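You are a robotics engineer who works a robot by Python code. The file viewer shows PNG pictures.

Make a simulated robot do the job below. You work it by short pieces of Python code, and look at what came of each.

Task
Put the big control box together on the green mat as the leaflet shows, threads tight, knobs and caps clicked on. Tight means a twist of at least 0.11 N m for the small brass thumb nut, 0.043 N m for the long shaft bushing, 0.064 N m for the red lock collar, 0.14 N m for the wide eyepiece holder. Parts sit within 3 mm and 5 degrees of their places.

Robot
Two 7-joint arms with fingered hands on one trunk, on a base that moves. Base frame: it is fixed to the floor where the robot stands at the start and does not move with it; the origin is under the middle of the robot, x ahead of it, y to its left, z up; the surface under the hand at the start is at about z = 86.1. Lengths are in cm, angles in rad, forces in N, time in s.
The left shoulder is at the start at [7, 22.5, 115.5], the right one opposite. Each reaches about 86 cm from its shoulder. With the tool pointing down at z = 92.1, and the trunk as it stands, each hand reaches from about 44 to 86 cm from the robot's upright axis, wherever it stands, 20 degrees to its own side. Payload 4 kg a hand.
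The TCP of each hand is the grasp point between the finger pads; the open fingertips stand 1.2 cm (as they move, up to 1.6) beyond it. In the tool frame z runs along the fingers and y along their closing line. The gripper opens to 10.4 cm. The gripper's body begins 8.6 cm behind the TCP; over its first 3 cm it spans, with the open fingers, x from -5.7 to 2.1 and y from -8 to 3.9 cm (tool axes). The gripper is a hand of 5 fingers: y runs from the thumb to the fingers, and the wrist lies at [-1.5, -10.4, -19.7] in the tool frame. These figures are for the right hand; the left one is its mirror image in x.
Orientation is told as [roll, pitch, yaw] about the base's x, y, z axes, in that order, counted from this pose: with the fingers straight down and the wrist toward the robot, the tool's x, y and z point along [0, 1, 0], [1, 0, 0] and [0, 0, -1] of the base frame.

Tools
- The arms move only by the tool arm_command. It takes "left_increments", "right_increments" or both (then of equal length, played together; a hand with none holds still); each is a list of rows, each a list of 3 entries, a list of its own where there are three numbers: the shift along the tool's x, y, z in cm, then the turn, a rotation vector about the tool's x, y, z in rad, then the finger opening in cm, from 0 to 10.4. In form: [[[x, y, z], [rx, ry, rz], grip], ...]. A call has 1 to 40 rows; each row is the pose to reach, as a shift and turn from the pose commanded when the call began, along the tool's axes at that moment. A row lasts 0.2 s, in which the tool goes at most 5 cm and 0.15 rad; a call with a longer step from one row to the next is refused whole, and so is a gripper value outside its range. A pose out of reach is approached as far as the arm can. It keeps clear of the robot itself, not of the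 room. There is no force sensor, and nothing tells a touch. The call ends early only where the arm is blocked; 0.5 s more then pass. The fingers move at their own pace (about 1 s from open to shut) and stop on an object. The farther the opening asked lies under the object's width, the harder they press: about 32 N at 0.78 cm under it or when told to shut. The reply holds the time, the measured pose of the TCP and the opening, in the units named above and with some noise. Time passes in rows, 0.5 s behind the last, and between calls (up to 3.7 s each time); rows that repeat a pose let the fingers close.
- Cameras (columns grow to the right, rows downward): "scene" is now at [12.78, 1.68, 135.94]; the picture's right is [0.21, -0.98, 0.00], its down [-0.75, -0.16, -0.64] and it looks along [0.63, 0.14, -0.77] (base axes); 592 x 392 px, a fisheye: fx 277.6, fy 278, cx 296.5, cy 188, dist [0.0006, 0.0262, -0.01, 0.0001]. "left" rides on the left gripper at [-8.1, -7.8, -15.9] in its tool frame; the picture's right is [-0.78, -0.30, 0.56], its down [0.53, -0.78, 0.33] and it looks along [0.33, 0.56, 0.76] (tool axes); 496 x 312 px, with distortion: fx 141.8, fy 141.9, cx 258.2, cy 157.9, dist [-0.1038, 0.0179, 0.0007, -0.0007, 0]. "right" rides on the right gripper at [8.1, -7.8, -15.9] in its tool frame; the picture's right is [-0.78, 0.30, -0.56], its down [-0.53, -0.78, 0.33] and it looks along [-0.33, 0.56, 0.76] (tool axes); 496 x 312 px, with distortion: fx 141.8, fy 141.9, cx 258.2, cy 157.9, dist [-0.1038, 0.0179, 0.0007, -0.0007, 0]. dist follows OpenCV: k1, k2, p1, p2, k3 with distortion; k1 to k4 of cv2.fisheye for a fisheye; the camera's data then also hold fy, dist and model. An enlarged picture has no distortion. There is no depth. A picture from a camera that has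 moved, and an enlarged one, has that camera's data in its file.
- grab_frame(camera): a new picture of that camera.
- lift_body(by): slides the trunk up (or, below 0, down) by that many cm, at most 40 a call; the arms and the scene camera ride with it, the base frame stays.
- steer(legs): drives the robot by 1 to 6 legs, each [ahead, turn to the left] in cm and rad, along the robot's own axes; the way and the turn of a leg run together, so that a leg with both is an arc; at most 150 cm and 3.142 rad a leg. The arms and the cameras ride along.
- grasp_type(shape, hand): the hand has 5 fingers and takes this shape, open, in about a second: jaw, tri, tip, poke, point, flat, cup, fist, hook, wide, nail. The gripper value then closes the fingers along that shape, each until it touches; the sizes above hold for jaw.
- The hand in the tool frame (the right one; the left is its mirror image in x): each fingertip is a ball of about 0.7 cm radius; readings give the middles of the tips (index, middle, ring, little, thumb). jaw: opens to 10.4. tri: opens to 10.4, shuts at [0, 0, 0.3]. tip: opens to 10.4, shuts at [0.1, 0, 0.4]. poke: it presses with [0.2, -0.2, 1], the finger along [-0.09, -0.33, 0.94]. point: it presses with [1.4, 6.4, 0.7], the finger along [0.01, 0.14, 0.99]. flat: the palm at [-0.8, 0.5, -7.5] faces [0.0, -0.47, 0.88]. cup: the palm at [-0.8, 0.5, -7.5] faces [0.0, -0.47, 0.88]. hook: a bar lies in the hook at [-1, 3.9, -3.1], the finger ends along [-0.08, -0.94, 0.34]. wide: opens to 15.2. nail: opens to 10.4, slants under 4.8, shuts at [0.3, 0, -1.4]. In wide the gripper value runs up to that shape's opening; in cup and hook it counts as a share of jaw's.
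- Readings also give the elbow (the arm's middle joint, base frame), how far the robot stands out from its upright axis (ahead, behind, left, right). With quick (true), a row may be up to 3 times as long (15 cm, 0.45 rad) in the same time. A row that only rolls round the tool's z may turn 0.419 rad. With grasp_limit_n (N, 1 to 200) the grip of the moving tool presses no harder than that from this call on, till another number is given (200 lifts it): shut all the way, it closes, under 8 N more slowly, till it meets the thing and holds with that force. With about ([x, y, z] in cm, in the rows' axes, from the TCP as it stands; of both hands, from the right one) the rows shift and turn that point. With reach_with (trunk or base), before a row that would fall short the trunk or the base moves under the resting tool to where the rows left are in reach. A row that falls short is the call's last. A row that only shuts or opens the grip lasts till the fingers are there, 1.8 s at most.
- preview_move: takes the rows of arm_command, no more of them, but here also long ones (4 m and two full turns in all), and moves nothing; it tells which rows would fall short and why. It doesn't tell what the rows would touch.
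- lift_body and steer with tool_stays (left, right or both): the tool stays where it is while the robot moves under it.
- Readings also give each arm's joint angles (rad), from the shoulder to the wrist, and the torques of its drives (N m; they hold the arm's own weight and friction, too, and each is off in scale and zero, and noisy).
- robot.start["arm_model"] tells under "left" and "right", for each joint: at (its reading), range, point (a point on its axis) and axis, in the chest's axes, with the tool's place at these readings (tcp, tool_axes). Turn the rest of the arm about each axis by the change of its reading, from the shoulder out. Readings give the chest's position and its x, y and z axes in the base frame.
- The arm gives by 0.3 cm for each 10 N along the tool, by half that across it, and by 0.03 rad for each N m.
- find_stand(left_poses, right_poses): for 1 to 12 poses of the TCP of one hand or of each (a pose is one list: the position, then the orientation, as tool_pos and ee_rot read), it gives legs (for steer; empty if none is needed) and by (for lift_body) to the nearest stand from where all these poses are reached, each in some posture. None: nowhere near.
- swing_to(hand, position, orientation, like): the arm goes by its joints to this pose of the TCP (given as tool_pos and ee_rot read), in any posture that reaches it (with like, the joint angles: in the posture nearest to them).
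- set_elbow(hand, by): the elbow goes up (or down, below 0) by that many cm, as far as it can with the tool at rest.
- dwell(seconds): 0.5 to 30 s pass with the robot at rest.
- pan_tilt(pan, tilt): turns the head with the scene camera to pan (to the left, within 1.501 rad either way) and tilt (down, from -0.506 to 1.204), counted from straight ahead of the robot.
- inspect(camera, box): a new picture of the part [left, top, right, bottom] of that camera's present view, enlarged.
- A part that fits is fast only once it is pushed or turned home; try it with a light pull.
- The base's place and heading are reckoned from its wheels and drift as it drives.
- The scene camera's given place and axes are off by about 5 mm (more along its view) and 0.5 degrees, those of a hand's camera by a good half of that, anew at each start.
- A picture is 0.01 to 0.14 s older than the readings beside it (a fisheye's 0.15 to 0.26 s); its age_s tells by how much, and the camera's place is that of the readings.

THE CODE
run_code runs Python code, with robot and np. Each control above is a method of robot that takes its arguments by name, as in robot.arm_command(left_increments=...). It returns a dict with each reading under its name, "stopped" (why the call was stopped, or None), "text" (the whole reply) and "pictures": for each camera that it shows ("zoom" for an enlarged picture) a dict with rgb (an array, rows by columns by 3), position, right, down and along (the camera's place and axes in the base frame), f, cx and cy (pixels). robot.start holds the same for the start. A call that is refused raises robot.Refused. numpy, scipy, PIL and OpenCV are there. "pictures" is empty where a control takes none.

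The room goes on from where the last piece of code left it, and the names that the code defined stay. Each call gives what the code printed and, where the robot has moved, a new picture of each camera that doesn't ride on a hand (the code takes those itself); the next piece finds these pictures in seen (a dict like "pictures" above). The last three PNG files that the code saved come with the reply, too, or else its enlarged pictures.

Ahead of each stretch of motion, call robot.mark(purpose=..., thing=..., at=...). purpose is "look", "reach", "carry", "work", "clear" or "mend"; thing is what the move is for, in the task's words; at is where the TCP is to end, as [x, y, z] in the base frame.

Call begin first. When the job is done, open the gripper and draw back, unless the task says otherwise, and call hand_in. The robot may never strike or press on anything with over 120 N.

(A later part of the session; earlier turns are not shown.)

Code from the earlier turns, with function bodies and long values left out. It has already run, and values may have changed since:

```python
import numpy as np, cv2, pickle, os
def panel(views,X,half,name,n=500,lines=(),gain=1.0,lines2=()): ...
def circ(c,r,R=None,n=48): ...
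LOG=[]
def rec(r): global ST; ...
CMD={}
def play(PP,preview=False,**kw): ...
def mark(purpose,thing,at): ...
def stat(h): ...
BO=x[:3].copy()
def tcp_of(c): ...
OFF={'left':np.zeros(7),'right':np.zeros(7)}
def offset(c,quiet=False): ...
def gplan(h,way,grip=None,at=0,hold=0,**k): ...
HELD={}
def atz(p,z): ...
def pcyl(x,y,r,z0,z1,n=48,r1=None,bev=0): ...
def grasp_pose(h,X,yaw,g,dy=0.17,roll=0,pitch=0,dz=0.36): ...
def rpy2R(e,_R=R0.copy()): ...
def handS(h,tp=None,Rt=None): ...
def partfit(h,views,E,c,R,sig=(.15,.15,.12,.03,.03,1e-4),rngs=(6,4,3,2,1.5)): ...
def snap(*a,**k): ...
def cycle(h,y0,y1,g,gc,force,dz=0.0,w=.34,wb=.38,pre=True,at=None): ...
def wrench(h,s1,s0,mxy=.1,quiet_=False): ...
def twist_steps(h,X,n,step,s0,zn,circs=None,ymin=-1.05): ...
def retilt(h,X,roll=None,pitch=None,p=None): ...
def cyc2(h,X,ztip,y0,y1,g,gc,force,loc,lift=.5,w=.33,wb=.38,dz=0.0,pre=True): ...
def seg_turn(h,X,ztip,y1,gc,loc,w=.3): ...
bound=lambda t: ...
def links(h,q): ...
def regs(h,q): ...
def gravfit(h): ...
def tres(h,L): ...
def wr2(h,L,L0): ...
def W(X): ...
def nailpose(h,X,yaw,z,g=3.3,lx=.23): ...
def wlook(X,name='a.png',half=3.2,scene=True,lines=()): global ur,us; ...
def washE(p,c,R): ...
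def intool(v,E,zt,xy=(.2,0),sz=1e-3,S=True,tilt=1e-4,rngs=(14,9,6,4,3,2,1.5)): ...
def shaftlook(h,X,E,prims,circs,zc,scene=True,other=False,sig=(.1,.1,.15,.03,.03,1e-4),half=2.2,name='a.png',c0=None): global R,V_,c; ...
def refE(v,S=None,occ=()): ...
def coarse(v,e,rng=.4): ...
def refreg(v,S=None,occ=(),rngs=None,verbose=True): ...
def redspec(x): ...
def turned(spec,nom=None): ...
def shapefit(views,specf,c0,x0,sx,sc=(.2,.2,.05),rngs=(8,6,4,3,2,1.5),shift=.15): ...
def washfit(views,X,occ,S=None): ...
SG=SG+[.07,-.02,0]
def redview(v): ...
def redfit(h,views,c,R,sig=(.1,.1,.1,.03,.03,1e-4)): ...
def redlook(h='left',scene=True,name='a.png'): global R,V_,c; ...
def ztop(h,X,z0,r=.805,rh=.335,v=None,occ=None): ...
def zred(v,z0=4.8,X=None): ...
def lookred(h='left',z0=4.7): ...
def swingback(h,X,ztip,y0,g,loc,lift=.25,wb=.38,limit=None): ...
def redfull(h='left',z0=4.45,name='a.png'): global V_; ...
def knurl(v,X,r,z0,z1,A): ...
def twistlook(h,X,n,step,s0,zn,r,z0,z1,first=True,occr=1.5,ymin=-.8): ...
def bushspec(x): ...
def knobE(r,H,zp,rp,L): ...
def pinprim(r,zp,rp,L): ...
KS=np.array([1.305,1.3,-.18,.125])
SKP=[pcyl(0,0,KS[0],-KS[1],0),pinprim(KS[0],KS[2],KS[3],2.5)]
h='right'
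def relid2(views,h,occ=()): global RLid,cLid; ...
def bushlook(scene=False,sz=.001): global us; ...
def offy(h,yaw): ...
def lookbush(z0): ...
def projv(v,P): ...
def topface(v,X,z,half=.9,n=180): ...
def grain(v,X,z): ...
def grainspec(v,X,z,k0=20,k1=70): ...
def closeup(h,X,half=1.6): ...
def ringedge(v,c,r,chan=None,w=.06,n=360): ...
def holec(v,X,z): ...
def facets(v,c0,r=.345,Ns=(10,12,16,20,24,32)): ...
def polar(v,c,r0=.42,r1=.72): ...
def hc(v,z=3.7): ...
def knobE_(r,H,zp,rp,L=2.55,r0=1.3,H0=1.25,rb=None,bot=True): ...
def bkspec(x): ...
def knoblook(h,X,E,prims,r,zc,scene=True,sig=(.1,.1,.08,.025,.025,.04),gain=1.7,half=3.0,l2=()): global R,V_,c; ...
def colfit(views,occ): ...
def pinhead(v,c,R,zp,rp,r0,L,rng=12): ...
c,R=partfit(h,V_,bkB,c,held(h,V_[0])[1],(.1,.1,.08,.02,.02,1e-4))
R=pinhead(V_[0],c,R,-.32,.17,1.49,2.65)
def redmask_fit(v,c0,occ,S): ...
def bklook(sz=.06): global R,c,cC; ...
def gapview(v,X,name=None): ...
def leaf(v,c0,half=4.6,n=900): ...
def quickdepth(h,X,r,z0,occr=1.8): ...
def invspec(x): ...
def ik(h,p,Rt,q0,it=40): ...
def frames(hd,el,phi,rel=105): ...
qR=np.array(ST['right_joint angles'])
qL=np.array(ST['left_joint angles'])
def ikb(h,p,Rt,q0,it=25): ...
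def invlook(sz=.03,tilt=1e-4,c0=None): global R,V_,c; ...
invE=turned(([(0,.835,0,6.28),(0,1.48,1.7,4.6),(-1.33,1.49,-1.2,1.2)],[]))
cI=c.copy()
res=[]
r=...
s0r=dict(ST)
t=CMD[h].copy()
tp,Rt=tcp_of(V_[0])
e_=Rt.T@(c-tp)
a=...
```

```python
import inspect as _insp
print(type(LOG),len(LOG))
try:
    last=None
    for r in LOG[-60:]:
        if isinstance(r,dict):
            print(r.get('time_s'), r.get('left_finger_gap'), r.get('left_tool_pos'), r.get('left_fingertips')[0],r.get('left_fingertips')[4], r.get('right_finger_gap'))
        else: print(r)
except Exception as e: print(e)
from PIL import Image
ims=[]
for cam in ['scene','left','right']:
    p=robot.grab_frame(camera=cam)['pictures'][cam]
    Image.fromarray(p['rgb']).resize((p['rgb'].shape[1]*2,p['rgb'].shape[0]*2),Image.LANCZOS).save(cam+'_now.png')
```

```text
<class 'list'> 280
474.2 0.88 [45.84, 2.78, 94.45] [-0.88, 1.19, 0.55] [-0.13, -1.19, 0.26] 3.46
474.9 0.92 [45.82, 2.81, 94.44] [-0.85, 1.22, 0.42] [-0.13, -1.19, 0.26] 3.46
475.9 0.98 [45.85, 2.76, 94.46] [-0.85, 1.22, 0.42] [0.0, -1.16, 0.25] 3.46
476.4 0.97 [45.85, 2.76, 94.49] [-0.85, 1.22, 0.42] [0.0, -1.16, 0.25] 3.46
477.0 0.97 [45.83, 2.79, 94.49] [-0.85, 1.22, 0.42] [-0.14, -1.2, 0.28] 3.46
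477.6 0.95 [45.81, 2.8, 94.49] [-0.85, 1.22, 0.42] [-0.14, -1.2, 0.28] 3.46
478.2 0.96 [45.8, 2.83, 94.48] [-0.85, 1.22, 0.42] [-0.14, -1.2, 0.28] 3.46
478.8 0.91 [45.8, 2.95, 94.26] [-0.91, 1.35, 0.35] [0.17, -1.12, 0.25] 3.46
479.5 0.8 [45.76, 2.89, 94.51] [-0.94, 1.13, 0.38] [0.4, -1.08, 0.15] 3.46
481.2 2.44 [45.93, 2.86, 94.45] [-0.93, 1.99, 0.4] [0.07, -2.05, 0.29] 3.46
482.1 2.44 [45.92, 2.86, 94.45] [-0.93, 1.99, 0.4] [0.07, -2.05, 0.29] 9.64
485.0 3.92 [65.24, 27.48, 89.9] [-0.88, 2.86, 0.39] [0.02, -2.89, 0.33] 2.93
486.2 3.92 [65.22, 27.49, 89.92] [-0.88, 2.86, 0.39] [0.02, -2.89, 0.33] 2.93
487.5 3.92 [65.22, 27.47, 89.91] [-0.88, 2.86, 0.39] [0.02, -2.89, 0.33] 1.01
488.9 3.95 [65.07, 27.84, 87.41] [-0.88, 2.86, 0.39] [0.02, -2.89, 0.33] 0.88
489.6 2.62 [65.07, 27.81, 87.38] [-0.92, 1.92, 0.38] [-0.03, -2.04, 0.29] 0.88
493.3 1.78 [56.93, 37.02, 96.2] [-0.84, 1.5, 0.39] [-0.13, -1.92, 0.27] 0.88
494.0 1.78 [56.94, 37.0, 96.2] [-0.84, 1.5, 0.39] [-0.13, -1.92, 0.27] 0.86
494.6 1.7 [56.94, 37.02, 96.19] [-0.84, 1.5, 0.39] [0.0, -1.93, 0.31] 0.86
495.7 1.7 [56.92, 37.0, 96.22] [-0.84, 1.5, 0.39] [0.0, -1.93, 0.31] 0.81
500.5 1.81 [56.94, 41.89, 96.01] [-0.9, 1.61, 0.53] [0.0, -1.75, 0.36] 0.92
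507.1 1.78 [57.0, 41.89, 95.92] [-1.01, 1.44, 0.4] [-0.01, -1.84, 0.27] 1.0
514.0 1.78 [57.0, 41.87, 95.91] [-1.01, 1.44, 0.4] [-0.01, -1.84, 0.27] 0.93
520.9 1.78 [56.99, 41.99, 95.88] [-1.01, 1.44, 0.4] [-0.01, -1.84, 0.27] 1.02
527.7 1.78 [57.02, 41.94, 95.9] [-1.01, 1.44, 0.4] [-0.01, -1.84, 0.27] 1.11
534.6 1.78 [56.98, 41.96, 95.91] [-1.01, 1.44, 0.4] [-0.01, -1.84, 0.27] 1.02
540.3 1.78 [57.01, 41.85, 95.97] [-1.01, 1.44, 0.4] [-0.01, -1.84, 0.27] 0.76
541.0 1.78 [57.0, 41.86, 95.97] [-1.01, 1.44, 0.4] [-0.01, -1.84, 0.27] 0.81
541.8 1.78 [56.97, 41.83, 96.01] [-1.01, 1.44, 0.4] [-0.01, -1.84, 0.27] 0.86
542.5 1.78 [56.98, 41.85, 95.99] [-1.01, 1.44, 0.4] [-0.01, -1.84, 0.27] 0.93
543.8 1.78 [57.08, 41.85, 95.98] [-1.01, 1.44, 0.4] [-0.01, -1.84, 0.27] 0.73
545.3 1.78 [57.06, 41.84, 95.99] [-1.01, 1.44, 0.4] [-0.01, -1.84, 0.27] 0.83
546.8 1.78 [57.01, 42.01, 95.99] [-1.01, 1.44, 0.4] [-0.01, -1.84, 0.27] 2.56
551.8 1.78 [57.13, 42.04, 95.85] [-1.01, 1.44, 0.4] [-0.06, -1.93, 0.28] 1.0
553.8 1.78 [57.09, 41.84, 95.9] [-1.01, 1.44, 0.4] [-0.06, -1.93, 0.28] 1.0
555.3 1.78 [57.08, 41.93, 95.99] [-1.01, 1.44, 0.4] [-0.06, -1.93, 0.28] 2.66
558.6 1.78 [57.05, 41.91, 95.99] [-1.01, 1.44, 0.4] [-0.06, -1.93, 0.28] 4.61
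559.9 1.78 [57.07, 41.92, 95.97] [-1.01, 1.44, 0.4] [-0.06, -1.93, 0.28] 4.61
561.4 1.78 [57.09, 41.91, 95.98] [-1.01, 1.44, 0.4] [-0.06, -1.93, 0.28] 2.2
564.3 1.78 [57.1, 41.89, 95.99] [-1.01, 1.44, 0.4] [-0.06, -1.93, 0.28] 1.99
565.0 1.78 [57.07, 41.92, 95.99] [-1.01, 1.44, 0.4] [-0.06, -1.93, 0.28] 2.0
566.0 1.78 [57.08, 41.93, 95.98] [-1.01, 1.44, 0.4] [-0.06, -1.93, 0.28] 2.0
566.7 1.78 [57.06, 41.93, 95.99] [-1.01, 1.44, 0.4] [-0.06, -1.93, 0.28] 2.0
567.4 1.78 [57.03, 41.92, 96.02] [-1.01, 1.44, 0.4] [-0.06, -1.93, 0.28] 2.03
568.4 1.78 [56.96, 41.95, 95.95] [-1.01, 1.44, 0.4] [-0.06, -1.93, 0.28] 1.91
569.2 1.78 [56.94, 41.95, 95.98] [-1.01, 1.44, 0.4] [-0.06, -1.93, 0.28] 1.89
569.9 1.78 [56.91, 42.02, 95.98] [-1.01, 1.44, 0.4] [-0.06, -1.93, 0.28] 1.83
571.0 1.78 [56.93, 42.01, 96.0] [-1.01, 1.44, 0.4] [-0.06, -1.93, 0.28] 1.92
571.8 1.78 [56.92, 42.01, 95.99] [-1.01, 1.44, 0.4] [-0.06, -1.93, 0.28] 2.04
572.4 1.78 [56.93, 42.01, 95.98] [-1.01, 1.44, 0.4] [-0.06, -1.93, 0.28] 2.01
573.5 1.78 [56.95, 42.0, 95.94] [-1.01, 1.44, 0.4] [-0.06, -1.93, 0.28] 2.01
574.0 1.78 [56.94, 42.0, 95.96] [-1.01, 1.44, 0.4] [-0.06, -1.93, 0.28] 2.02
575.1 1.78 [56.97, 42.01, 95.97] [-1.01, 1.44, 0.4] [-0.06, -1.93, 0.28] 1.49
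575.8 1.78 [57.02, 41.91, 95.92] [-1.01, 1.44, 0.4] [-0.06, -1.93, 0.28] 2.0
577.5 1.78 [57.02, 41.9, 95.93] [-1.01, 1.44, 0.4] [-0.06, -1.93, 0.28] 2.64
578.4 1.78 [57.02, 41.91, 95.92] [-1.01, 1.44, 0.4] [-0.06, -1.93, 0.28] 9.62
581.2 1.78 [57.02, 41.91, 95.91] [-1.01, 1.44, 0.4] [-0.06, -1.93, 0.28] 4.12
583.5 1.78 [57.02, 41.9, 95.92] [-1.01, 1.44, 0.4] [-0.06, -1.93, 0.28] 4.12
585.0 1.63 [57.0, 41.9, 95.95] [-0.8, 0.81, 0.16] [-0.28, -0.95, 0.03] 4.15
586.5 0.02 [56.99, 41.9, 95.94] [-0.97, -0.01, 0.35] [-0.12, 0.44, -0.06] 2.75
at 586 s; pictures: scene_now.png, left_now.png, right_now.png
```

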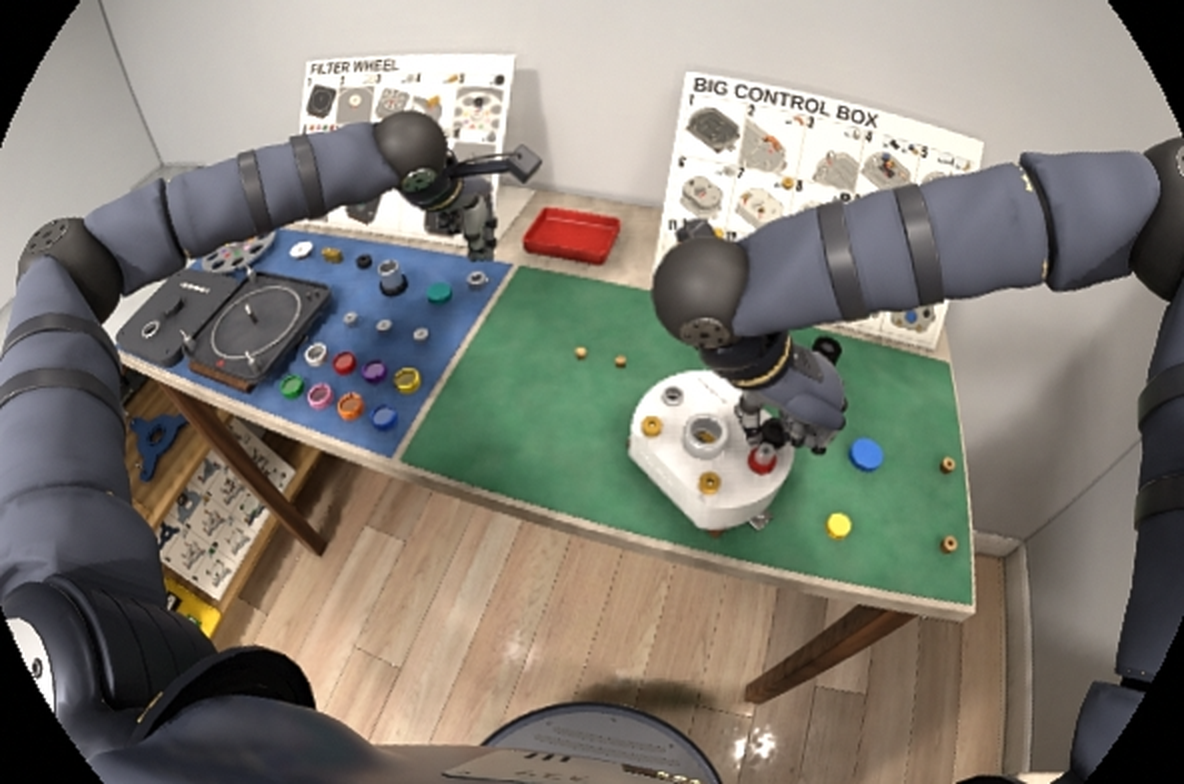

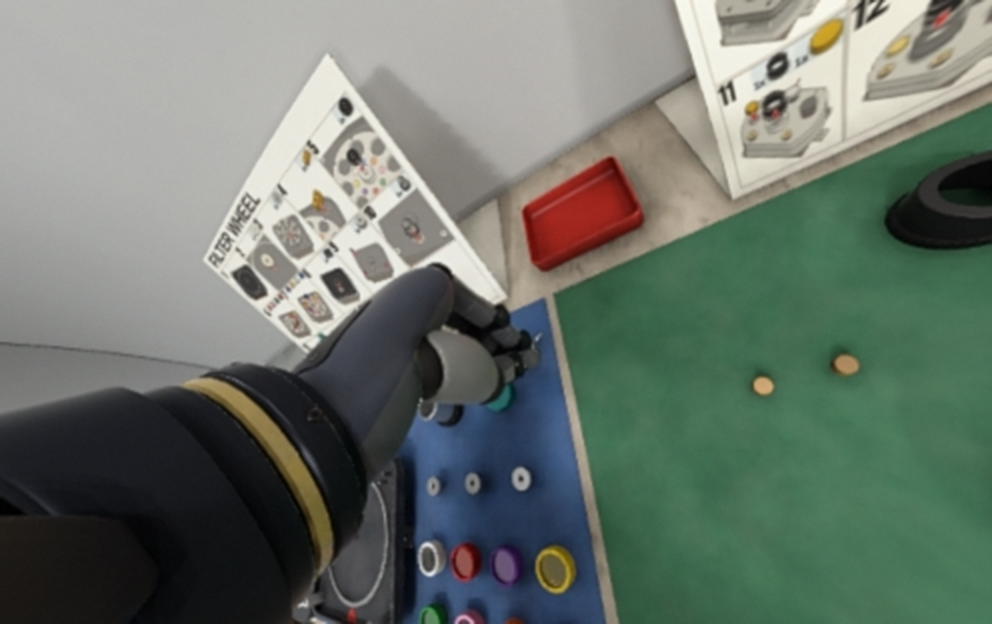

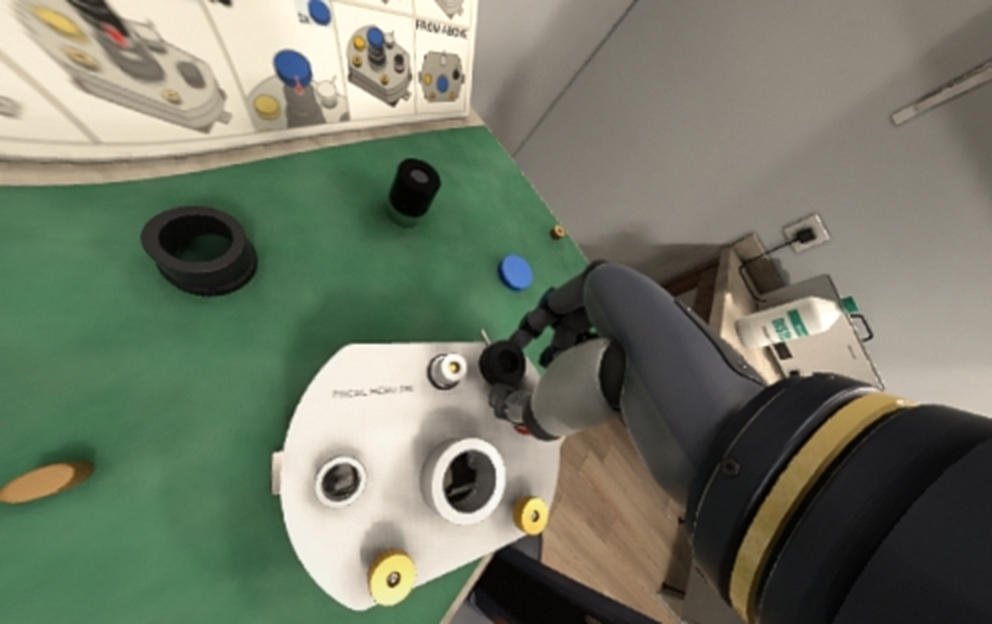

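```python
z=robot.inspect(camera='scene',box=[140,110,270,220])['pictures']['zoom']
Image.fromarray(z['rgb']).save('z1.png'); print(z['rgb'].shape)
z=robot.inspect(camera='scene',box=[222,125,256,153])['pictures']['zoom']
Image.fromarray(z['rgb']).save('z2.png')
s0=robot.start['pictures']['scene']['rgb']
Image.fromarray(s0).resize((1184,784),Image.LANCZOS).save('z3.png')
```

```text
(592, 592, 3)
at 586 s; pictures: z1.png, z2.png, z3.png
```

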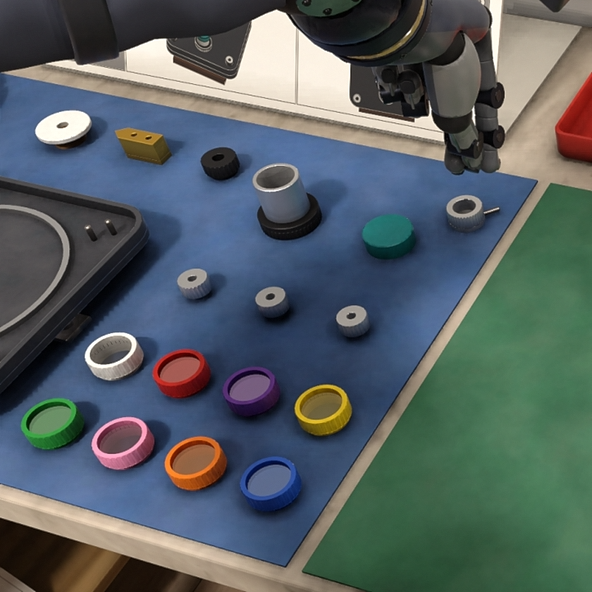

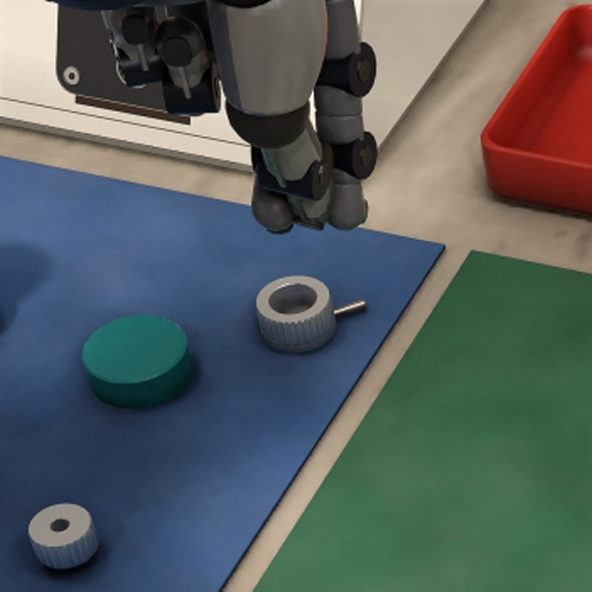

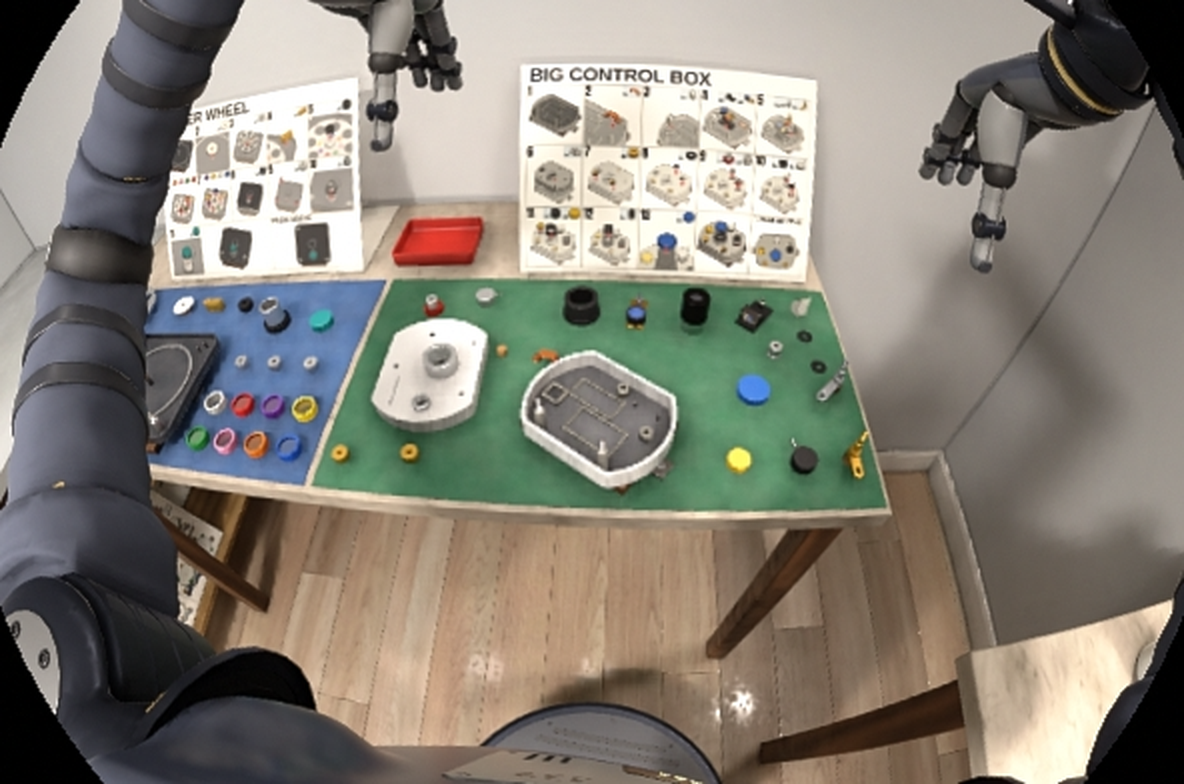

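```python
h='right'
try:
    invlook(c0=cI+np.array([0.6,-0.1,0]))
except Exception as e:
    print('fail',e)
    v=V_[0]; panel([v],cI+np.array([0.6,-0.1,0]),4.2,'a.png',1000,gain=1.8)
```

```text
right seen-cmd [ 0.03 -0.19  0.04] [ 0.15  0.37 -0.35]  raw-cmd [0.11 0.01 0.09] [-0.01  0.09 -0.17]
  fit: [('60/74', 0.25)]
[49.89  2.37 93.35] in tool [0.58 0.3  0.04] [-0. -0.]
at 586 s; pictures: a.png
```

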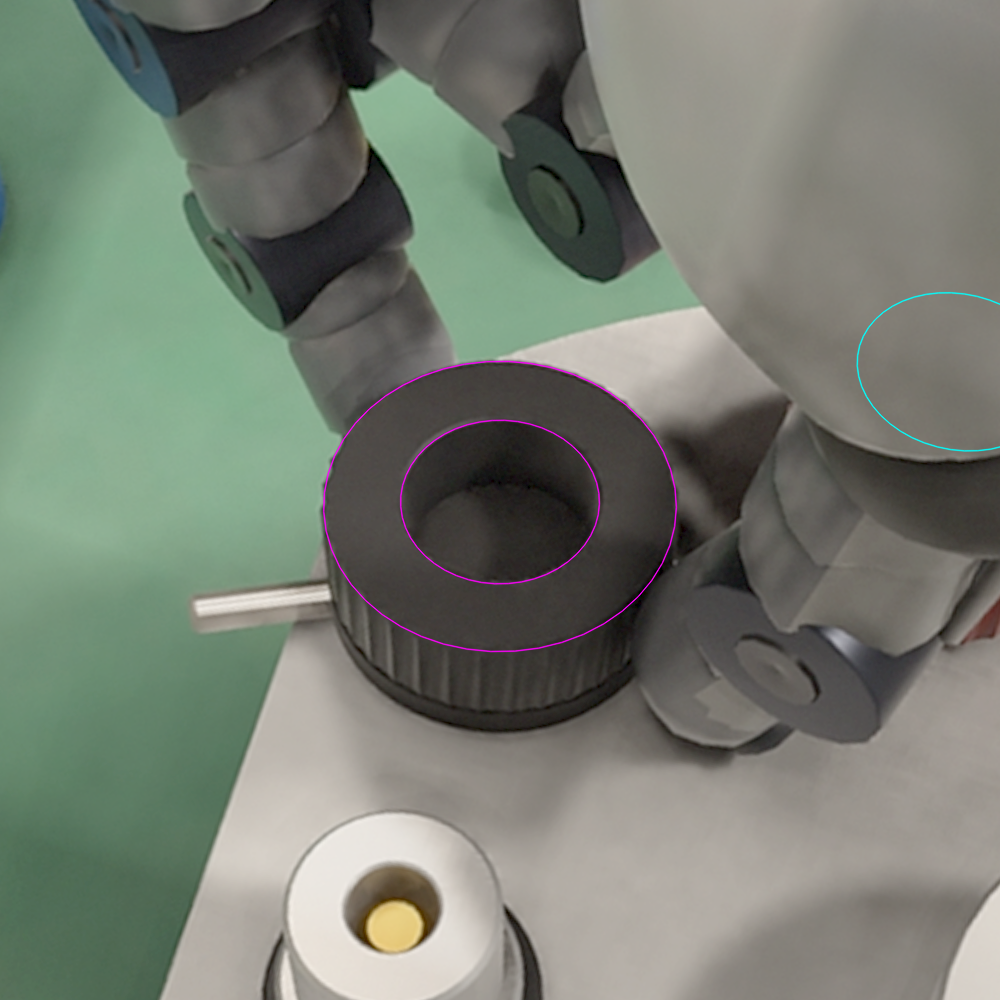

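```python
for r in LOG[150:222]:
    L=r['left_fingertips']
    print(r['time_s'], r['left_shape'], r['left_finger_gap'], r['left_tool_pos'], L[0],L[1],L[4], '| R', r['right_shape'], r['right_finger_gap'])
```

```text
336.7 tri 1.08 [41.38, 6.67, 93.41] [-0.99, 1.24, 0.36] [0.88, 1.04, 0.33] [-0.06, -1.46, 0.3] | R tip 1.98
337.6 tri 1.21 [41.39, 6.67, 93.48] [-0.99, 1.24, 0.36] [0.94, 1.29, 0.32] [-0.01, -1.36, 0.19] | R tip 1.98
338.5 tri 1.16 [41.39, 6.68, 93.46] [-0.99, 1.24, 0.36] [0.87, 1.08, 0.23] [-0.15, -1.4, 0.26] | R tip 1.98
342.3 tri 1.06 [41.33, 6.83, 93.27] [-0.96, 1.25, 0.25] [0.85, 0.96, 0.29] [-0.08, -1.01, 0.26] | R tip 1.98
343.3 tri 1.17 [41.33, 6.69, 93.38] [-0.81, 1.27, 0.36] [0.85, 0.96, 0.29] [-0.08, -1.07, 0.13] | R tip 1.98
344.2 tri 1.17 [41.47, 6.73, 93.35] [-0.82, 1.14, 0.37] [0.9, 0.82, 0.27] [0.13, -1.06, 0.22] | R tip 1.98
345.2 tri 0.89 [41.56, 6.57, 93.36] [-0.8, 1.19, 0.32] [0.86, 0.93, 0.41] [-0.04, -1.12, 0.3] | R tip 1.98
349.7 tri 0.45 [41.31, 6.72, 93.44] [-1.04, 0.85, 0.35] [0.92, 0.98, 0.46] [0.17, -1.27, 0.32] | R tip 1.98
350.7 tri 0.31 [41.16, 6.72, 93.49] [-0.86, 0.76, 0.51] [0.97, 1.05, 0.53] [-0.01, -1.29, 0.34] | R tip 1.98
351.6 tri 0.55 [41.28, 6.64, 93.5] [-0.91, 0.78, 0.43] [0.84, 1.02, 0.41] [-0.01, -1.29, 0.34] | R tip 1.98
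352.5 tri 0.16 [41.33, 6.69, 93.53] [-0.98, 0.71, 0.52] [0.99, 0.97, 0.38] [-0.13, -1.27, 0.47] | R tip 1.98
356.1 tri 0.75 [41.23, 6.74, 93.32] [-0.85, 1.06, 0.42] [0.89, 1.13, 0.42] [-0.09, -1.17, 0.23] | R tip 1.98
357.1 tri 0.71 [41.24, 6.74, 93.36] [-0.85, 1.06, 0.42] [0.85, 1.19, 0.36] [0.01, -1.18, 0.32] | R tip 1.98
358.1 tri 0.7 [41.37, 6.61, 93.56] [-0.94, 1.04, 0.41] [0.86, 1.11, 0.44] [0.01, -1.21, 0.34] | R tip 1.98
359.2 tri 0.75 [41.26, 6.66, 93.38] [-0.85, 1.03, 0.42] [0.95, 1.13, 0.37] [-0.04, -1.32, 0.35] | R tip 1.98
359.9 tri 0.68 [41.26, 6.55, 93.39] [-0.95, 0.93, 0.36] [0.9, 1.14, 0.4] [-0.12, -1.14, 0.32] | R tip 1.98
360.6 tri 0.44 [41.52, 6.55, 93.46] [-0.95, 0.93, 0.36] [0.9, 1.14, 0.4] [-0.1, -1.19, 0.39] | R tip 1.98
361.2 tri 0.37 [41.51, 6.53, 93.46] [-0.95, 0.93, 0.36] [0.9, 1.14, 0.4] [-0.1, -1.19, 0.39] | R tip 1.98
364.0 tri 2.71 [41.16, 6.61, 93.36] [-0.76, 2.03, 0.44] [0.97, 1.98, 0.36] [0.0, -2.1, 0.37] | R tip 1.98
365.5 tri 0.72 [41.36, 7.03, 93.42] [-0.95, 1.15, 0.47] [1.04, 0.42, 0.23] [-0.26, -1.01, 0.15] | R tip 1.98
366.8 tri 2.44 [41.31, 6.67, 93.35] [-0.91, 1.85, 0.36] [0.88, 1.9, 0.41] [-0.05, -1.99, 0.28] | R tip 1.99
368.3 tri 1.0 [41.29, 6.9, 93.37] [-0.82, 1.02, 0.28] [0.9, 0.83, 0.25] [-0.16, -0.83, 0.17] | R tip 1.98
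369.2 tri 1.07 [41.31, 6.6, 93.4] [-0.9, 1.27, 0.4] [0.93, 1.12, 0.32] [-0.06, -1.3, 0.3] | R tip 1.98
369.9 tri 0.61 [41.38, 6.78, 93.46] [-1.03, 1.03, 0.46] [0.88, 0.97, 0.42] [-0.11, -1.22, 0.34] | R tip 1.98
370.6 tri 0.35 [41.53, 6.75, 93.47] [-0.88, 1.17, 0.48] [0.88, 0.97, 0.42] [0.11, -1.33, 0.43] | R tip 1.98
372.1 tri 0.36 [41.34, 6.61, 93.47] [-0.91, 1.05, 0.49] [0.88, 0.97, 0.42] [0.05, -1.21, 0.32] | R tip 1.98
373.2 tri 2.92 [41.51, 6.77, 93.34] [-0.93, 2.04, 0.43] [0.81, 2.03, 0.4] [0.0, -2.19, 0.26] | R tip 1.99
374.9 tri 0.86 [41.55, 7.03, 93.26] [-0.99, 1.16, 0.4] [0.99, 0.17, -0.09] [-0.24, -0.74, 0.09] | R tip 1.98
378.8 tri 2.22 [41.43, 6.54, 93.57] [-0.97, 1.9, 0.43] [0.86, 1.87, 0.37] [-0.03, -1.97, 0.3] | R tip 1.98
380.1 tri 1.22 [41.2, 6.63, 93.42] [-0.84, 1.38, 0.42] [0.91, 1.35, 0.44] [-0.03, -1.37, 0.3] | R tip 1.98
381.1 tri 1.14 [41.2, 6.64, 93.43] [-0.81, 1.27, 0.38] [0.91, 1.33, 0.42] [-0.03, -1.37, 0.3] | R tip 1.98
381.8 tri 1.16 [41.19, 6.7, 93.49] [-0.81, 1.27, 0.38] [0.91, 1.33, 0.42] [-0.22, -1.4, 0.25] | R tip 1.98
382.5 tri 1.3 [41.2, 6.69, 93.45] [-0.85, 1.17, 0.27] [0.91, 1.33, 0.3] [-0.22, -1.4, 0.25] | R tip 1.98
383.1 tri 1.31 [41.23, 6.68, 93.44] [-0.85, 1.17, 0.27] [0.95, 1.25, 0.23] [-0.22, -1.4, 0.25] | R tip 1.98
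383.7 tri 1.14 [41.23, 6.66, 93.46] [-0.8, 1.19, 0.45] [0.95, 1.25, 0.23] [-0.22, -1.4, 0.25] | R tip 1.98
384.4 tri 1.18 [41.23, 6.67, 93.46] [-0.9, 1.19, 0.35] [0.95, 1.25, 0.23] [-0.22, -1.4, 0.25] | R tip 1.98
385.0 tri 1.18 [41.35, 6.81, 93.43] [-0.93, 1.28, 0.35] [0.95, 1.25, 0.23] [0.15, -1.38, 0.29] | R tip 1.98
385.6 tri 1.06 [41.34, 6.58, 93.46] [-0.91, 1.13, 0.47] [0.91, 1.14, 0.22] [0.47, -1.38, 0.23] | R tip 1.98
387.1 tri 2.66 [41.18, 6.44, 93.65] [-0.89, 1.93, 0.37] [0.87, 1.95, 0.34] [-0.05, -2.13, 0.26] | R tip 1.98
388.0 tri 2.63 [41.19, 6.45, 93.64] [-0.89, 1.93, 0.37] [0.87, 1.95, 0.34] [-0.05, -2.13, 0.26] | R nail 9.26
393.8 tri 3.19 [62.08, 34.15, 90.52] [-0.92, 2.27, 0.44] [0.82, 2.27, 0.31] [-0.03, -2.35, 0.23] | R nail 3.3
395.1 tri 3.19 [62.06, 34.16, 90.56] [-0.92, 2.27, 0.44] [0.82, 2.27, 0.31] [-0.03, -2.35, 0.23] | R nail 3.3
395.6 tri 3.19 [62.06, 34.16, 90.56] [-0.92, 2.27, 0.44] [0.82, 2.27, 0.31] [-0.03, -2.35, 0.23] | R nail 3.32
397.3 tri 3.19 [62.05, 34.17, 90.56] [-0.92, 2.27, 0.44] [0.82, 2.27, 0.31] [-0.03, -2.35, 0.23] | R nail 1.57
398.7 tri 3.19 [62.05, 34.16, 90.56] [-0.92, 2.27, 0.44] [0.82, 2.27, 0.31] [-0.03, -2.35, 0.23] | R nail 1.53
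401.7 tri 3.19 [62.0, 34.3, 90.66] [-0.92, 2.27, 0.44] [0.82, 2.27, 0.31] [-0.03, -2.35, 0.23] | R nail 1.53
402.3 tri 3.19 [62.02, 34.3, 90.65] [-0.92, 2.27, 0.44] [0.82, 2.27, 0.31] [-0.03, -2.35, 0.23] | R nail 1.52
403.6 tri 3.19 [62.01, 34.28, 90.67] [-0.92, 2.27, 0.44] [0.82, 2.27, 0.31] [-0.03, -2.35, 0.23] | R nail 1.55
404.8 tri 3.19 [62.01, 34.29, 90.66] [-0.92, 2.27, 0.44] [0.82, 2.27, 0.31] [-0.03, -2.35, 0.23] | R nail 3.28
407.9 tri 3.19 [62.01, 34.28, 90.66] [-0.92, 2.27, 0.44] [0.82, 2.27, 0.31] [-0.03, -2.35, 0.23] | R nail 3.28
409.3 tri 3.19 [61.99, 34.28, 90.68] [-0.92, 2.27, 0.44] [0.82, 2.27, 0.31] [-0.03, -2.35, 0.23] | R nail 3.27
410.0 tri 3.19 [62.0, 34.27, 90.67] [-0.92, 2.27, 0.44] [0.82, 2.27, 0.31] [-0.03, -2.35, 0.23] | R nail 2.33
411.7 tri 3.19 [62.01, 34.28, 90.67] [-0.92, 2.27, 0.44] [0.82, 2.27, 0.31] [-0.03, -2.35, 0.23] | R nail 1.45
414.6 tri 3.19 [62.27, 34.46, 88.14] [-0.92, 2.27, 0.44] [0.82, 2.27, 0.31] [-0.03, -2.35, 0.23] | R nail 1.46
415.8 tri 3.19 [62.27, 34.46, 88.13] [-0.92, 2.27, 0.44] [0.82, 2.27, 0.31] [-0.03, -2.35, 0.23] | R nail 1.45
417.5 tri 1.16 [62.32, 34.43, 88.11] [-1.03, 1.18, 0.48] [0.86, 1.33, 0.25] [-0.02, -1.28, 0.33] | R nail 3.51
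421.8 tri 1.02 [45.98, 2.69, 95.84] [-0.83, 1.25, 0.39] [0.88, 1.22, 0.29] [-0.02, -1.28, 0.33] | R nail 3.46
422.4 tri 1.14 [45.94, 2.98, 95.52] [-0.8, 1.13, 0.47] [0.88, 1.22, 0.29] [-0.02, -1.28, 0.33] | R nail 3.46
423.5 tri 1.17 [45.78, 3.04, 94.8] [-0.78, 1.11, 0.38] [0.88, 1.22, 0.29] [0.06, -1.39, 0.36] | R nail 3.46
424.6 tri 1.01 [45.91, 2.89, 94.78] [-0.92, 1.17, 0.34] [0.88, 1.22, 0.29] [0.09, -1.32, 0.29] | R nail 3.46
428.7 tri 0.87 [46.14, 2.69, 94.8] [-0.92, 1.17, 0.34] [0.93, 1.13, 0.29] [-0.07, -1.11, 0.22] | R nail 3.46
436.2 tri 0.96 [46.07, 2.53, 94.77] [-0.78, 1.07, 0.29] [0.93, 1.13, 0.29] [-0.03, -1.02, 0.27] | R nail 3.46
444.0 tri 1.12 [46.05, 2.53, 94.75] [-0.91, 1.08, 0.4] [0.93, 1.05, 0.26] [-0.02, -1.09, 0.23] | R nail 3.46
451.7 tri 0.94 [46.04, 2.62, 94.53] [-0.76, 1.2, 0.44] [0.93, 0.96, 0.16] [0.05, -1.14, 0.33] | R nail 3.46
459.6 tri 0.93 [45.9, 2.52, 94.42] [-0.99, 1.23, 0.42] [0.88, 0.82, 0.19] [0.05, -1.14, 0.33] | R nail 3.46
463.7 tri 2.2 [45.91, 2.75, 94.46] [-0.92, 1.77, 0.48] [0.93, 1.78, 0.42] [0.03, -1.83, 0.31] | R nail 3.46
467.8 tri 0.62 [45.99, 2.56, 94.42] [-0.93, 1.23, 0.54] [0.96, 0.75, 0.44] [-0.03, -1.16, 0.27] | R nail 3.46
471.7 tri 2.34 [45.85, 2.8, 94.46] [-0.96, 1.76, 0.36] [0.77, 1.92, 0.31] [-0.04, -1.82, 0.25] | R nail 3.46
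472.8 tri 0.94 [45.87, 2.8, 94.47] [-0.95, 1.2, 0.5] [0.93, 1.2, 0.28] [-0.08, -1.31, 0.25] | R nail 3.46
473.5 tri 0.93 [45.84, 2.8, 94.45] [-0.81, 1.29, 0.37] [0.9, 1.14, 0.32] [-0.08, -1.31, 0.25] | R nail 3.46
474.2 tri 0.88 [45.84, 2.78, 94.45] [-0.88, 1.19, 0.55] [0.9, 1.14, 0.32] [-0.13, -1.19, 0.26] | R nail 3.46
474.9 tri 0.92 [45.82, 2.81, 94.44] [-0.85, 1.22, 0.42] [0.9, 1.14, 0.32] [-0.13, -1.19, 0.26] | R nail 3.46
at 586 s; pictures: none, as the robot has not moved
```

```python
for r in LOG[-30:]:
    L=r['right_fingertips']
    print(r['time_s'], r['right_shape'], r['right_finger_gap'], r['right_tool_pos'], L[0],L[1],L[4], r['left_finger_gap'], r['left_fingertips'][1], r['chest position'])
cK=c.copy()
vs=snap('scene',cK,4,1.2,add=False)
panel([vs],cK,4.0,'b.png',900,gain=1.5)
```

```text
543.8 tri 0.73 [51.76, 6.13, 93.75] [0.83, 0.8, 0.41] [-0.85, 1.42, 0.42] [0.06, -1.07, 0.26] 1.78 [0.78, 1.56, 0.44] [3.04, 0.36, 115.44]
545.3 tri 0.83 [51.38, 6.02, 93.85] [0.81, 0.8, 0.29] [-0.74, 1.32, 0.45] [0.02, -1.2, 0.27] 1.78 [0.78, 1.56, 0.44] [3.03, 0.31, 115.11]
546.8 tri 2.56 [51.5, 6.07, 93.74] [0.96, 1.92, 0.35] [-0.81, 1.91, 0.41] [0.03, -1.95, 0.26] 1.78 [0.78, 1.56, 0.44] [3.03, 0.37, 115.14]
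551.8 tri 1.0 [51.45, 6.29, 93.72] [0.76, 0.66, 0.24] [-0.91, 1.46, 0.42] [-0.05, -1.02, 0.14] 1.78 [0.78, 1.56, 0.44] [3.04, 0.57, 115.46]
553.8 tri 1.0 [51.42, 5.96, 93.75] [0.85, 0.9, 0.35] [-0.9, 1.32, 0.4] [-0.03, -1.06, 0.13] 1.78 [0.78, 1.56, 0.44] [3.13, 0.32, 115.48]
555.3 tri 2.66 [51.45, 6.22, 93.6] [0.86, 1.94, 0.4] [-0.89, 1.91, 0.42] [-0.01, -1.98, 0.16] 1.78 [0.78, 1.56, 0.44] [3.09, 0.47, 115.51]
558.6 tri 4.61 [47.12, -14.96, 89.9] [0.9, 3.08, 0.38] [-0.94, 3.02, 0.36] [0.06, -3.03, 0.29] 1.78 [0.78, 1.56, 0.44] [2.95, 0.3, 115.11]
559.9 tri 4.61 [47.18, -14.97, 87.48] [0.9, 3.08, 0.38] [-0.94, 3.02, 0.36] [0.06, -3.03, 0.29] 1.78 [0.78, 1.56, 0.44] [2.98, 0.32, 115.11]
561.4 tri 2.2 [47.2, -14.99, 87.53] [0.85, 1.56, 0.43] [-0.84, 1.67, 0.4] [-0.02, -2.39, 0.42] 1.78 [0.78, 1.56, 0.44] [2.99, 0.31, 115.12]
564.3 tri 1.99 [45.87, 2.48, 95.92] [0.85, 1.56, 0.43] [-0.88, 1.52, 0.4] [0.06, -2.11, 0.3] 1.78 [0.78, 1.56, 0.44] [2.99, 0.43, 115.42]
565.0 tri 2.0 [45.81, 2.7, 95.88] [0.85, 1.56, 0.43] [-0.88, 1.52, 0.4] [0.06, -2.11, 0.3] 1.78 [0.78, 1.56, 0.44] [2.97, 0.47, 115.42]
566.0 tri 2.0 [45.94, 2.66, 95.24] [0.85, 1.56, 0.43] [-1.05, 1.61, 0.43] [-0.13, -2.03, 0.32] 1.78 [0.78, 1.56, 0.44] [2.98, 0.47, 115.42]
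566.7 tri 2.0 [45.91, 2.61, 94.84] [0.85, 1.56, 0.43] [-1.05, 1.61, 0.43] [-0.13, -2.03, 0.32] 1.78 [0.78, 1.56, 0.44] [2.96, 0.48, 115.43]
567.4 tri 2.03 [45.9, 2.78, 94.68] [0.85, 1.56, 0.43] [-0.95, 1.45, 0.28] [-0.13, -2.03, 0.32] 1.78 [0.78, 1.56, 0.44] [2.95, 0.44, 115.35]
568.4 tri 1.91 [45.83, 2.76, 94.61] [0.81, 1.63, 0.4] [-0.91, 1.49, 0.28] [-0.13, -2.03, 0.32] 1.78 [0.78, 1.56, 0.44] [2.81, 0.39, 115.35]
569.2 tri 1.89 [45.88, 2.75, 94.43] [0.85, 1.5, 0.41] [-0.83, 1.42, 0.33] [-0.13, -2.03, 0.32] 1.78 [0.78, 1.56, 0.44] [2.77, 0.39, 115.35]
569.9 tri 1.83 [45.91, 2.56, 94.46] [0.91, 1.58, 0.37] [-0.83, 1.42, 0.33] [-0.07, -2.04, 0.28] 1.78 [0.78, 1.56, 0.44] [3.0, 0.36, 115.29]
571.0 tri 1.92 [45.83, 2.66, 94.71] [0.91, 1.58, 0.37] [-0.88, 1.61, 0.36] [-0.17, -2.15, 0.29] 1.78 [0.78, 1.56, 0.44] [3.02, 0.35, 115.31]
571.8 tri 2.04 [45.83, 2.63, 95.16] [0.76, 1.74, 0.45] [-0.88, 1.61, 0.36] [-0.11, -2.19, 0.32] 1.78 [0.78, 1.56, 0.44] [3.01, 0.35, 115.32]
572.4 tri 2.01 [45.95, 2.66, 95.66] [0.82, 1.63, 0.43] [-0.76, 1.5, 0.43] [-0.07, -2.08, 0.31] 1.78 [0.78, 1.56, 0.44] [3.02, 0.36, 115.31]
573.5 tri 2.01 [45.83, 2.67, 95.4] [1.03, 1.58, 0.41] [-0.76, 1.54, 0.31] [-0.07, -2.08, 0.31] 1.78 [0.78, 1.56, 0.44] [2.83, 0.41, 115.42]
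574.0 tri 2.02 [45.79, 2.68, 95.32] [1.03, 1.58, 0.41] [-0.84, 1.45, 0.3] [-0.23, -2.08, 0.19] 1.78 [0.78, 1.56, 0.44] [2.82, 0.41, 115.42]
575.1 tri 1.49 [45.71, 2.77, 94.38] [0.8, 1.16, 0.32] [-0.88, 0.8, 0.05] [-0.24, -1.19, 0.09] 1.78 [0.78, 1.56, 0.44] [2.86, 0.41, 115.4]
575.8 tri 2.0 [45.95, 2.76, 94.32] [0.89, 1.39, 0.36] [-0.83, 1.16, 0.07] [-0.14, -1.5, 0.22] 1.78 [0.78, 1.56, 0.44] [2.95, 0.44, 115.46]
577.5 tri 2.64 [48.93, 2.53, 97.93] [0.86, 2.03, 0.38] [-0.84, 1.96, 0.4] [-0.06, -2.07, 0.37] 1.78 [0.78, 1.56, 0.44] [2.95, 0.42, 115.41]
578.4 tip 9.62 [48.97, 2.56, 97.91] [0.13, 5.61, 0.28] [-0.97, -0.33, -4.43] [-0.01, -5.88, 0.22] 1.78 [0.78, 1.56, 0.44] [2.95, 0.43, 115.41]
581.2 tip 4.12 [48.99, 2.63, 95.24] [0.05, 2.7, 0.38] [-0.99, -0.46, -4.76] [0.01, -2.84, 0.23] 1.78 [0.78, 1.56, 0.44] [2.95, 0.44, 115.41]
583.5 tip 4.12 [49.19, 2.47, 95.1] [0.05, 2.7, 0.38] [-0.99, -0.46, -4.76] [0.01, -2.84, 0.23] 1.78 [0.78, 1.56, 0.44] [3.11, 0.39, 115.54]
585.0 tip 4.15 [49.23, 2.56, 93.42] [0.05, 2.7, 0.38] [-0.99, -0.46, -4.76] [0.01, -2.84, 0.23] 1.63 [0.8, 1.18, 0.17] [2.95, 0.44, 115.3]
586.5 tip 2.75 [49.21, 2.54, 93.47] [0.14, 2.35, 0.36] [-0.99, -0.46, -4.76] [0.0, -1.87, 0.38] 0.02 [1.06, -0.13, 0.16] [2.93, 0.45, 115.29]
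at 586 s; pictures: b.png
```

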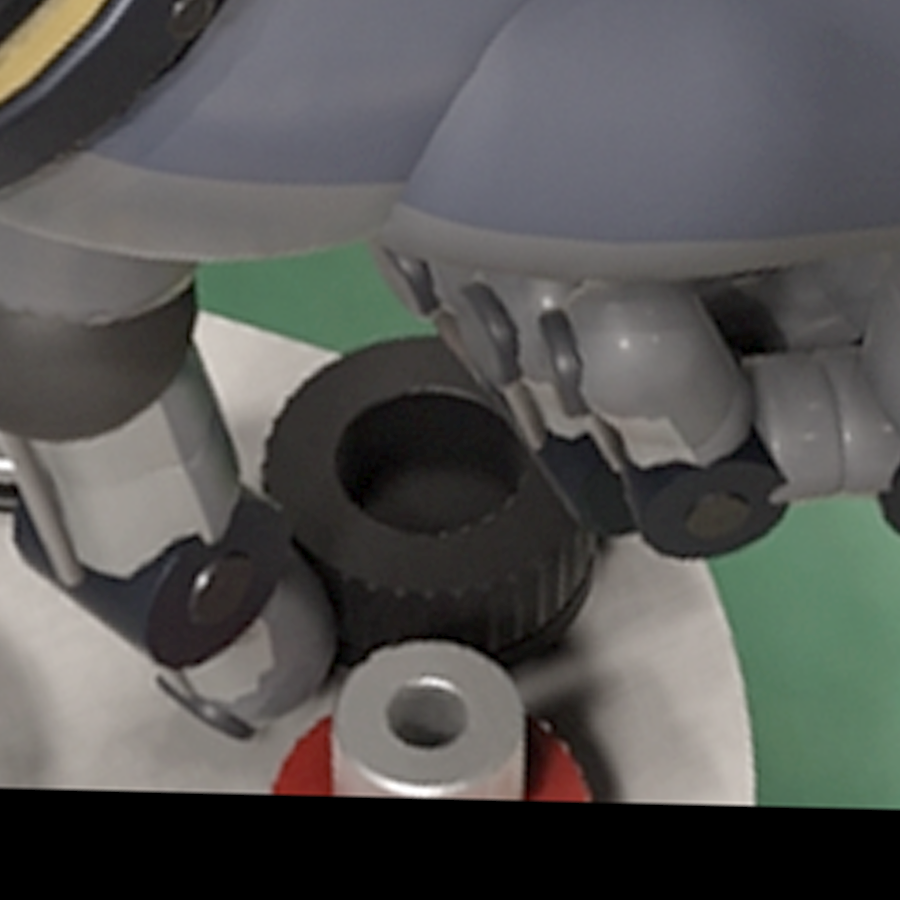

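```python
for a in (-3,-2,-1):
    print(LOG[a]['time_s'], np.round(wr2('right',LOG[a],LOG[-4]),2))
print(SKP[0].shape, KS, np.round(HELD['left'][0],2))
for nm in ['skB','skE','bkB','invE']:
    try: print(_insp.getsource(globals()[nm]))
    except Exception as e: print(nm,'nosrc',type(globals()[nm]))
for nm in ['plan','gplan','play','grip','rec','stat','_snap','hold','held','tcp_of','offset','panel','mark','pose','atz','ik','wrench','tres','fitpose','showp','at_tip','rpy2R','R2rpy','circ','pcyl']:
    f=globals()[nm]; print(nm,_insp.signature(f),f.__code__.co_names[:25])
```

```text
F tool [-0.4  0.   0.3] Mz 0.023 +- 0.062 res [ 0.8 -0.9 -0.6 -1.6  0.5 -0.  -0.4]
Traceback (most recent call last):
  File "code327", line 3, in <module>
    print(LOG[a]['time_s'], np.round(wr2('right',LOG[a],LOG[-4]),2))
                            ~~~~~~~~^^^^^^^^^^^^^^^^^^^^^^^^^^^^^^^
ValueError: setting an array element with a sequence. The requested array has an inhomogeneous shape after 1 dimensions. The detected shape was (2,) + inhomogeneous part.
at 586 s; pictures: none, as the robot has not moved
```

```python
for a in (-3,-2,-1):
    print(LOG[a]['time_s']); wr2('right',LOG[a],LOG[-4])
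print(SKP[0].shape, KS, np.round(HELD['left'][0],2))
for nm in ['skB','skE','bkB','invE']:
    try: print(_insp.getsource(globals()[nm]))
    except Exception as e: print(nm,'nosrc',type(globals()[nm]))
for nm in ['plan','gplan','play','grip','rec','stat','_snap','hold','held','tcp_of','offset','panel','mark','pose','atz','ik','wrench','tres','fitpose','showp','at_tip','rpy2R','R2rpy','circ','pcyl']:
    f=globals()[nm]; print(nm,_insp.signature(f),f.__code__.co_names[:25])
```

```text
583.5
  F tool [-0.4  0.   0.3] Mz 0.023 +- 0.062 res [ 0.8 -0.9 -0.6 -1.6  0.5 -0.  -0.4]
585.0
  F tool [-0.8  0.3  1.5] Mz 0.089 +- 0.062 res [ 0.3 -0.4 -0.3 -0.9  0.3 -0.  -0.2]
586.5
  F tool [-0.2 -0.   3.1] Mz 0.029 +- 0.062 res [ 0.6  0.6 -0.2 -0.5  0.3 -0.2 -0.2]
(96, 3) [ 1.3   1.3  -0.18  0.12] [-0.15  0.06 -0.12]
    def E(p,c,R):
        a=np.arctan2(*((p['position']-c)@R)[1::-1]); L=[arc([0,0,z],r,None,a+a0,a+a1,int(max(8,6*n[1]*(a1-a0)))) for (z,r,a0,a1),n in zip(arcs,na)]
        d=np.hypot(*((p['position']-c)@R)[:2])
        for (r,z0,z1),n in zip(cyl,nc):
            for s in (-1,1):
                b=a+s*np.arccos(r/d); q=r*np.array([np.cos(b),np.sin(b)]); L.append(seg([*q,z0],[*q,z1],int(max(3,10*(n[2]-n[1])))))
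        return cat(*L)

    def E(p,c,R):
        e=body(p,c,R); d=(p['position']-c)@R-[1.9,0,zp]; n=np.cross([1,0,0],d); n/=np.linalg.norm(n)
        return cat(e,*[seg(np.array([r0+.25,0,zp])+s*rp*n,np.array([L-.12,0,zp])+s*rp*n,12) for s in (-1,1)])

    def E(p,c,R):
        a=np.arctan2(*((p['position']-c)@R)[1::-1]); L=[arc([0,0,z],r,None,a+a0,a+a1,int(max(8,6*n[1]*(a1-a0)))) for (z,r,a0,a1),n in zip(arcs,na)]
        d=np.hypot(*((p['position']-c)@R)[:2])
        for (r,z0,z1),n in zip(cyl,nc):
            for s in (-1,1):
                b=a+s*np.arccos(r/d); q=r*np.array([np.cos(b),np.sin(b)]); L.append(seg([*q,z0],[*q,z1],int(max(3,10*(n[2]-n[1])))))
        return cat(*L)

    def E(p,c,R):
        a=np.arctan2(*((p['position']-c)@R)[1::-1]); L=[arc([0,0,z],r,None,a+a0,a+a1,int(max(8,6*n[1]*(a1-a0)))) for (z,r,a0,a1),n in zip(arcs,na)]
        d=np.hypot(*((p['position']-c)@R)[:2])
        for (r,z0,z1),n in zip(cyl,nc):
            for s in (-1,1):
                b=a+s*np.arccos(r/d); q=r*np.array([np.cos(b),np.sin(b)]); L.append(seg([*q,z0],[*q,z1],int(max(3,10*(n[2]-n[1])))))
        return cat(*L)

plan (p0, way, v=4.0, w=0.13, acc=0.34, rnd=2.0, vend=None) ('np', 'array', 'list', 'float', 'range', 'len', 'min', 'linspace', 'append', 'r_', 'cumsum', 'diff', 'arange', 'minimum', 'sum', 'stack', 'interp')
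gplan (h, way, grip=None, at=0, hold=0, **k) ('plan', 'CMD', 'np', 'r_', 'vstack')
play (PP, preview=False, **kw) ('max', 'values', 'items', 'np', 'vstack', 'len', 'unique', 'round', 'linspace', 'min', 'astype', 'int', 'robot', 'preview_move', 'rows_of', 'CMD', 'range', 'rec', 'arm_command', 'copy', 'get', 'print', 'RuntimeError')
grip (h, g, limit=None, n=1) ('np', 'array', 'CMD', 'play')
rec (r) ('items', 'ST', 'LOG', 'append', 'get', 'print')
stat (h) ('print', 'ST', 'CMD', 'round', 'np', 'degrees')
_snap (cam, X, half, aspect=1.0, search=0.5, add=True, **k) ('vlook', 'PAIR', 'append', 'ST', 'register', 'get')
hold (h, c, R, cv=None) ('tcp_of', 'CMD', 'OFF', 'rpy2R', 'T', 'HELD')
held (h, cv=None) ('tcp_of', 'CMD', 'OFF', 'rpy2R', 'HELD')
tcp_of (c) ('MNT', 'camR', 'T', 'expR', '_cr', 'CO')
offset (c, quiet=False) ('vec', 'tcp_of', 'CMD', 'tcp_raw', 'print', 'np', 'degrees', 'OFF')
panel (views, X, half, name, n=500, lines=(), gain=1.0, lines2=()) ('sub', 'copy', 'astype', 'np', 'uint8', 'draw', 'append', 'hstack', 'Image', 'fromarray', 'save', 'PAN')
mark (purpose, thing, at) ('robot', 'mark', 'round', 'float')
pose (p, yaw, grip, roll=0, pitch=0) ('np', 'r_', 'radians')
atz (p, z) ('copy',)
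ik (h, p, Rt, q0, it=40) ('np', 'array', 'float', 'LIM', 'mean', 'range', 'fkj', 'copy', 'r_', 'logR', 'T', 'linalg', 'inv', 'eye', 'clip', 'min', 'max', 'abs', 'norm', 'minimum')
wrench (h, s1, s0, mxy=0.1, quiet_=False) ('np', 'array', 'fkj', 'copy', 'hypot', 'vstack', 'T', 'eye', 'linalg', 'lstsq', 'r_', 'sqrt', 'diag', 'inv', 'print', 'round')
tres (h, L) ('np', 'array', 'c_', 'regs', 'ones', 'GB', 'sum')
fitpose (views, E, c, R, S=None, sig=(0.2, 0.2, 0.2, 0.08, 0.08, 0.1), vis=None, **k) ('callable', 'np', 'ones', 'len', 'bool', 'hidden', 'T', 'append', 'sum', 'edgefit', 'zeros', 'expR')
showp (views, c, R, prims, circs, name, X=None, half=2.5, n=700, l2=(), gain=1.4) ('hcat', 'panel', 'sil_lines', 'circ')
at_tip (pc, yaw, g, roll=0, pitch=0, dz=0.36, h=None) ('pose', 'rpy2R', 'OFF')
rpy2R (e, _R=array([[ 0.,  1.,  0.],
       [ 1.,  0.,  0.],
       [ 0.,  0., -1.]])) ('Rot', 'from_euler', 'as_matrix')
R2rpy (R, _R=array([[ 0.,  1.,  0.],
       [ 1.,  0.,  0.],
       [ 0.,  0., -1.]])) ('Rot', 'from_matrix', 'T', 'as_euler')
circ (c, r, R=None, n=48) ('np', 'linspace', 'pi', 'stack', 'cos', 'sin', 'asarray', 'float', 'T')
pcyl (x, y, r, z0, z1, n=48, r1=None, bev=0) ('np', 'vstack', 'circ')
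at 586 s; pictures: none, as the robot has not moved
```

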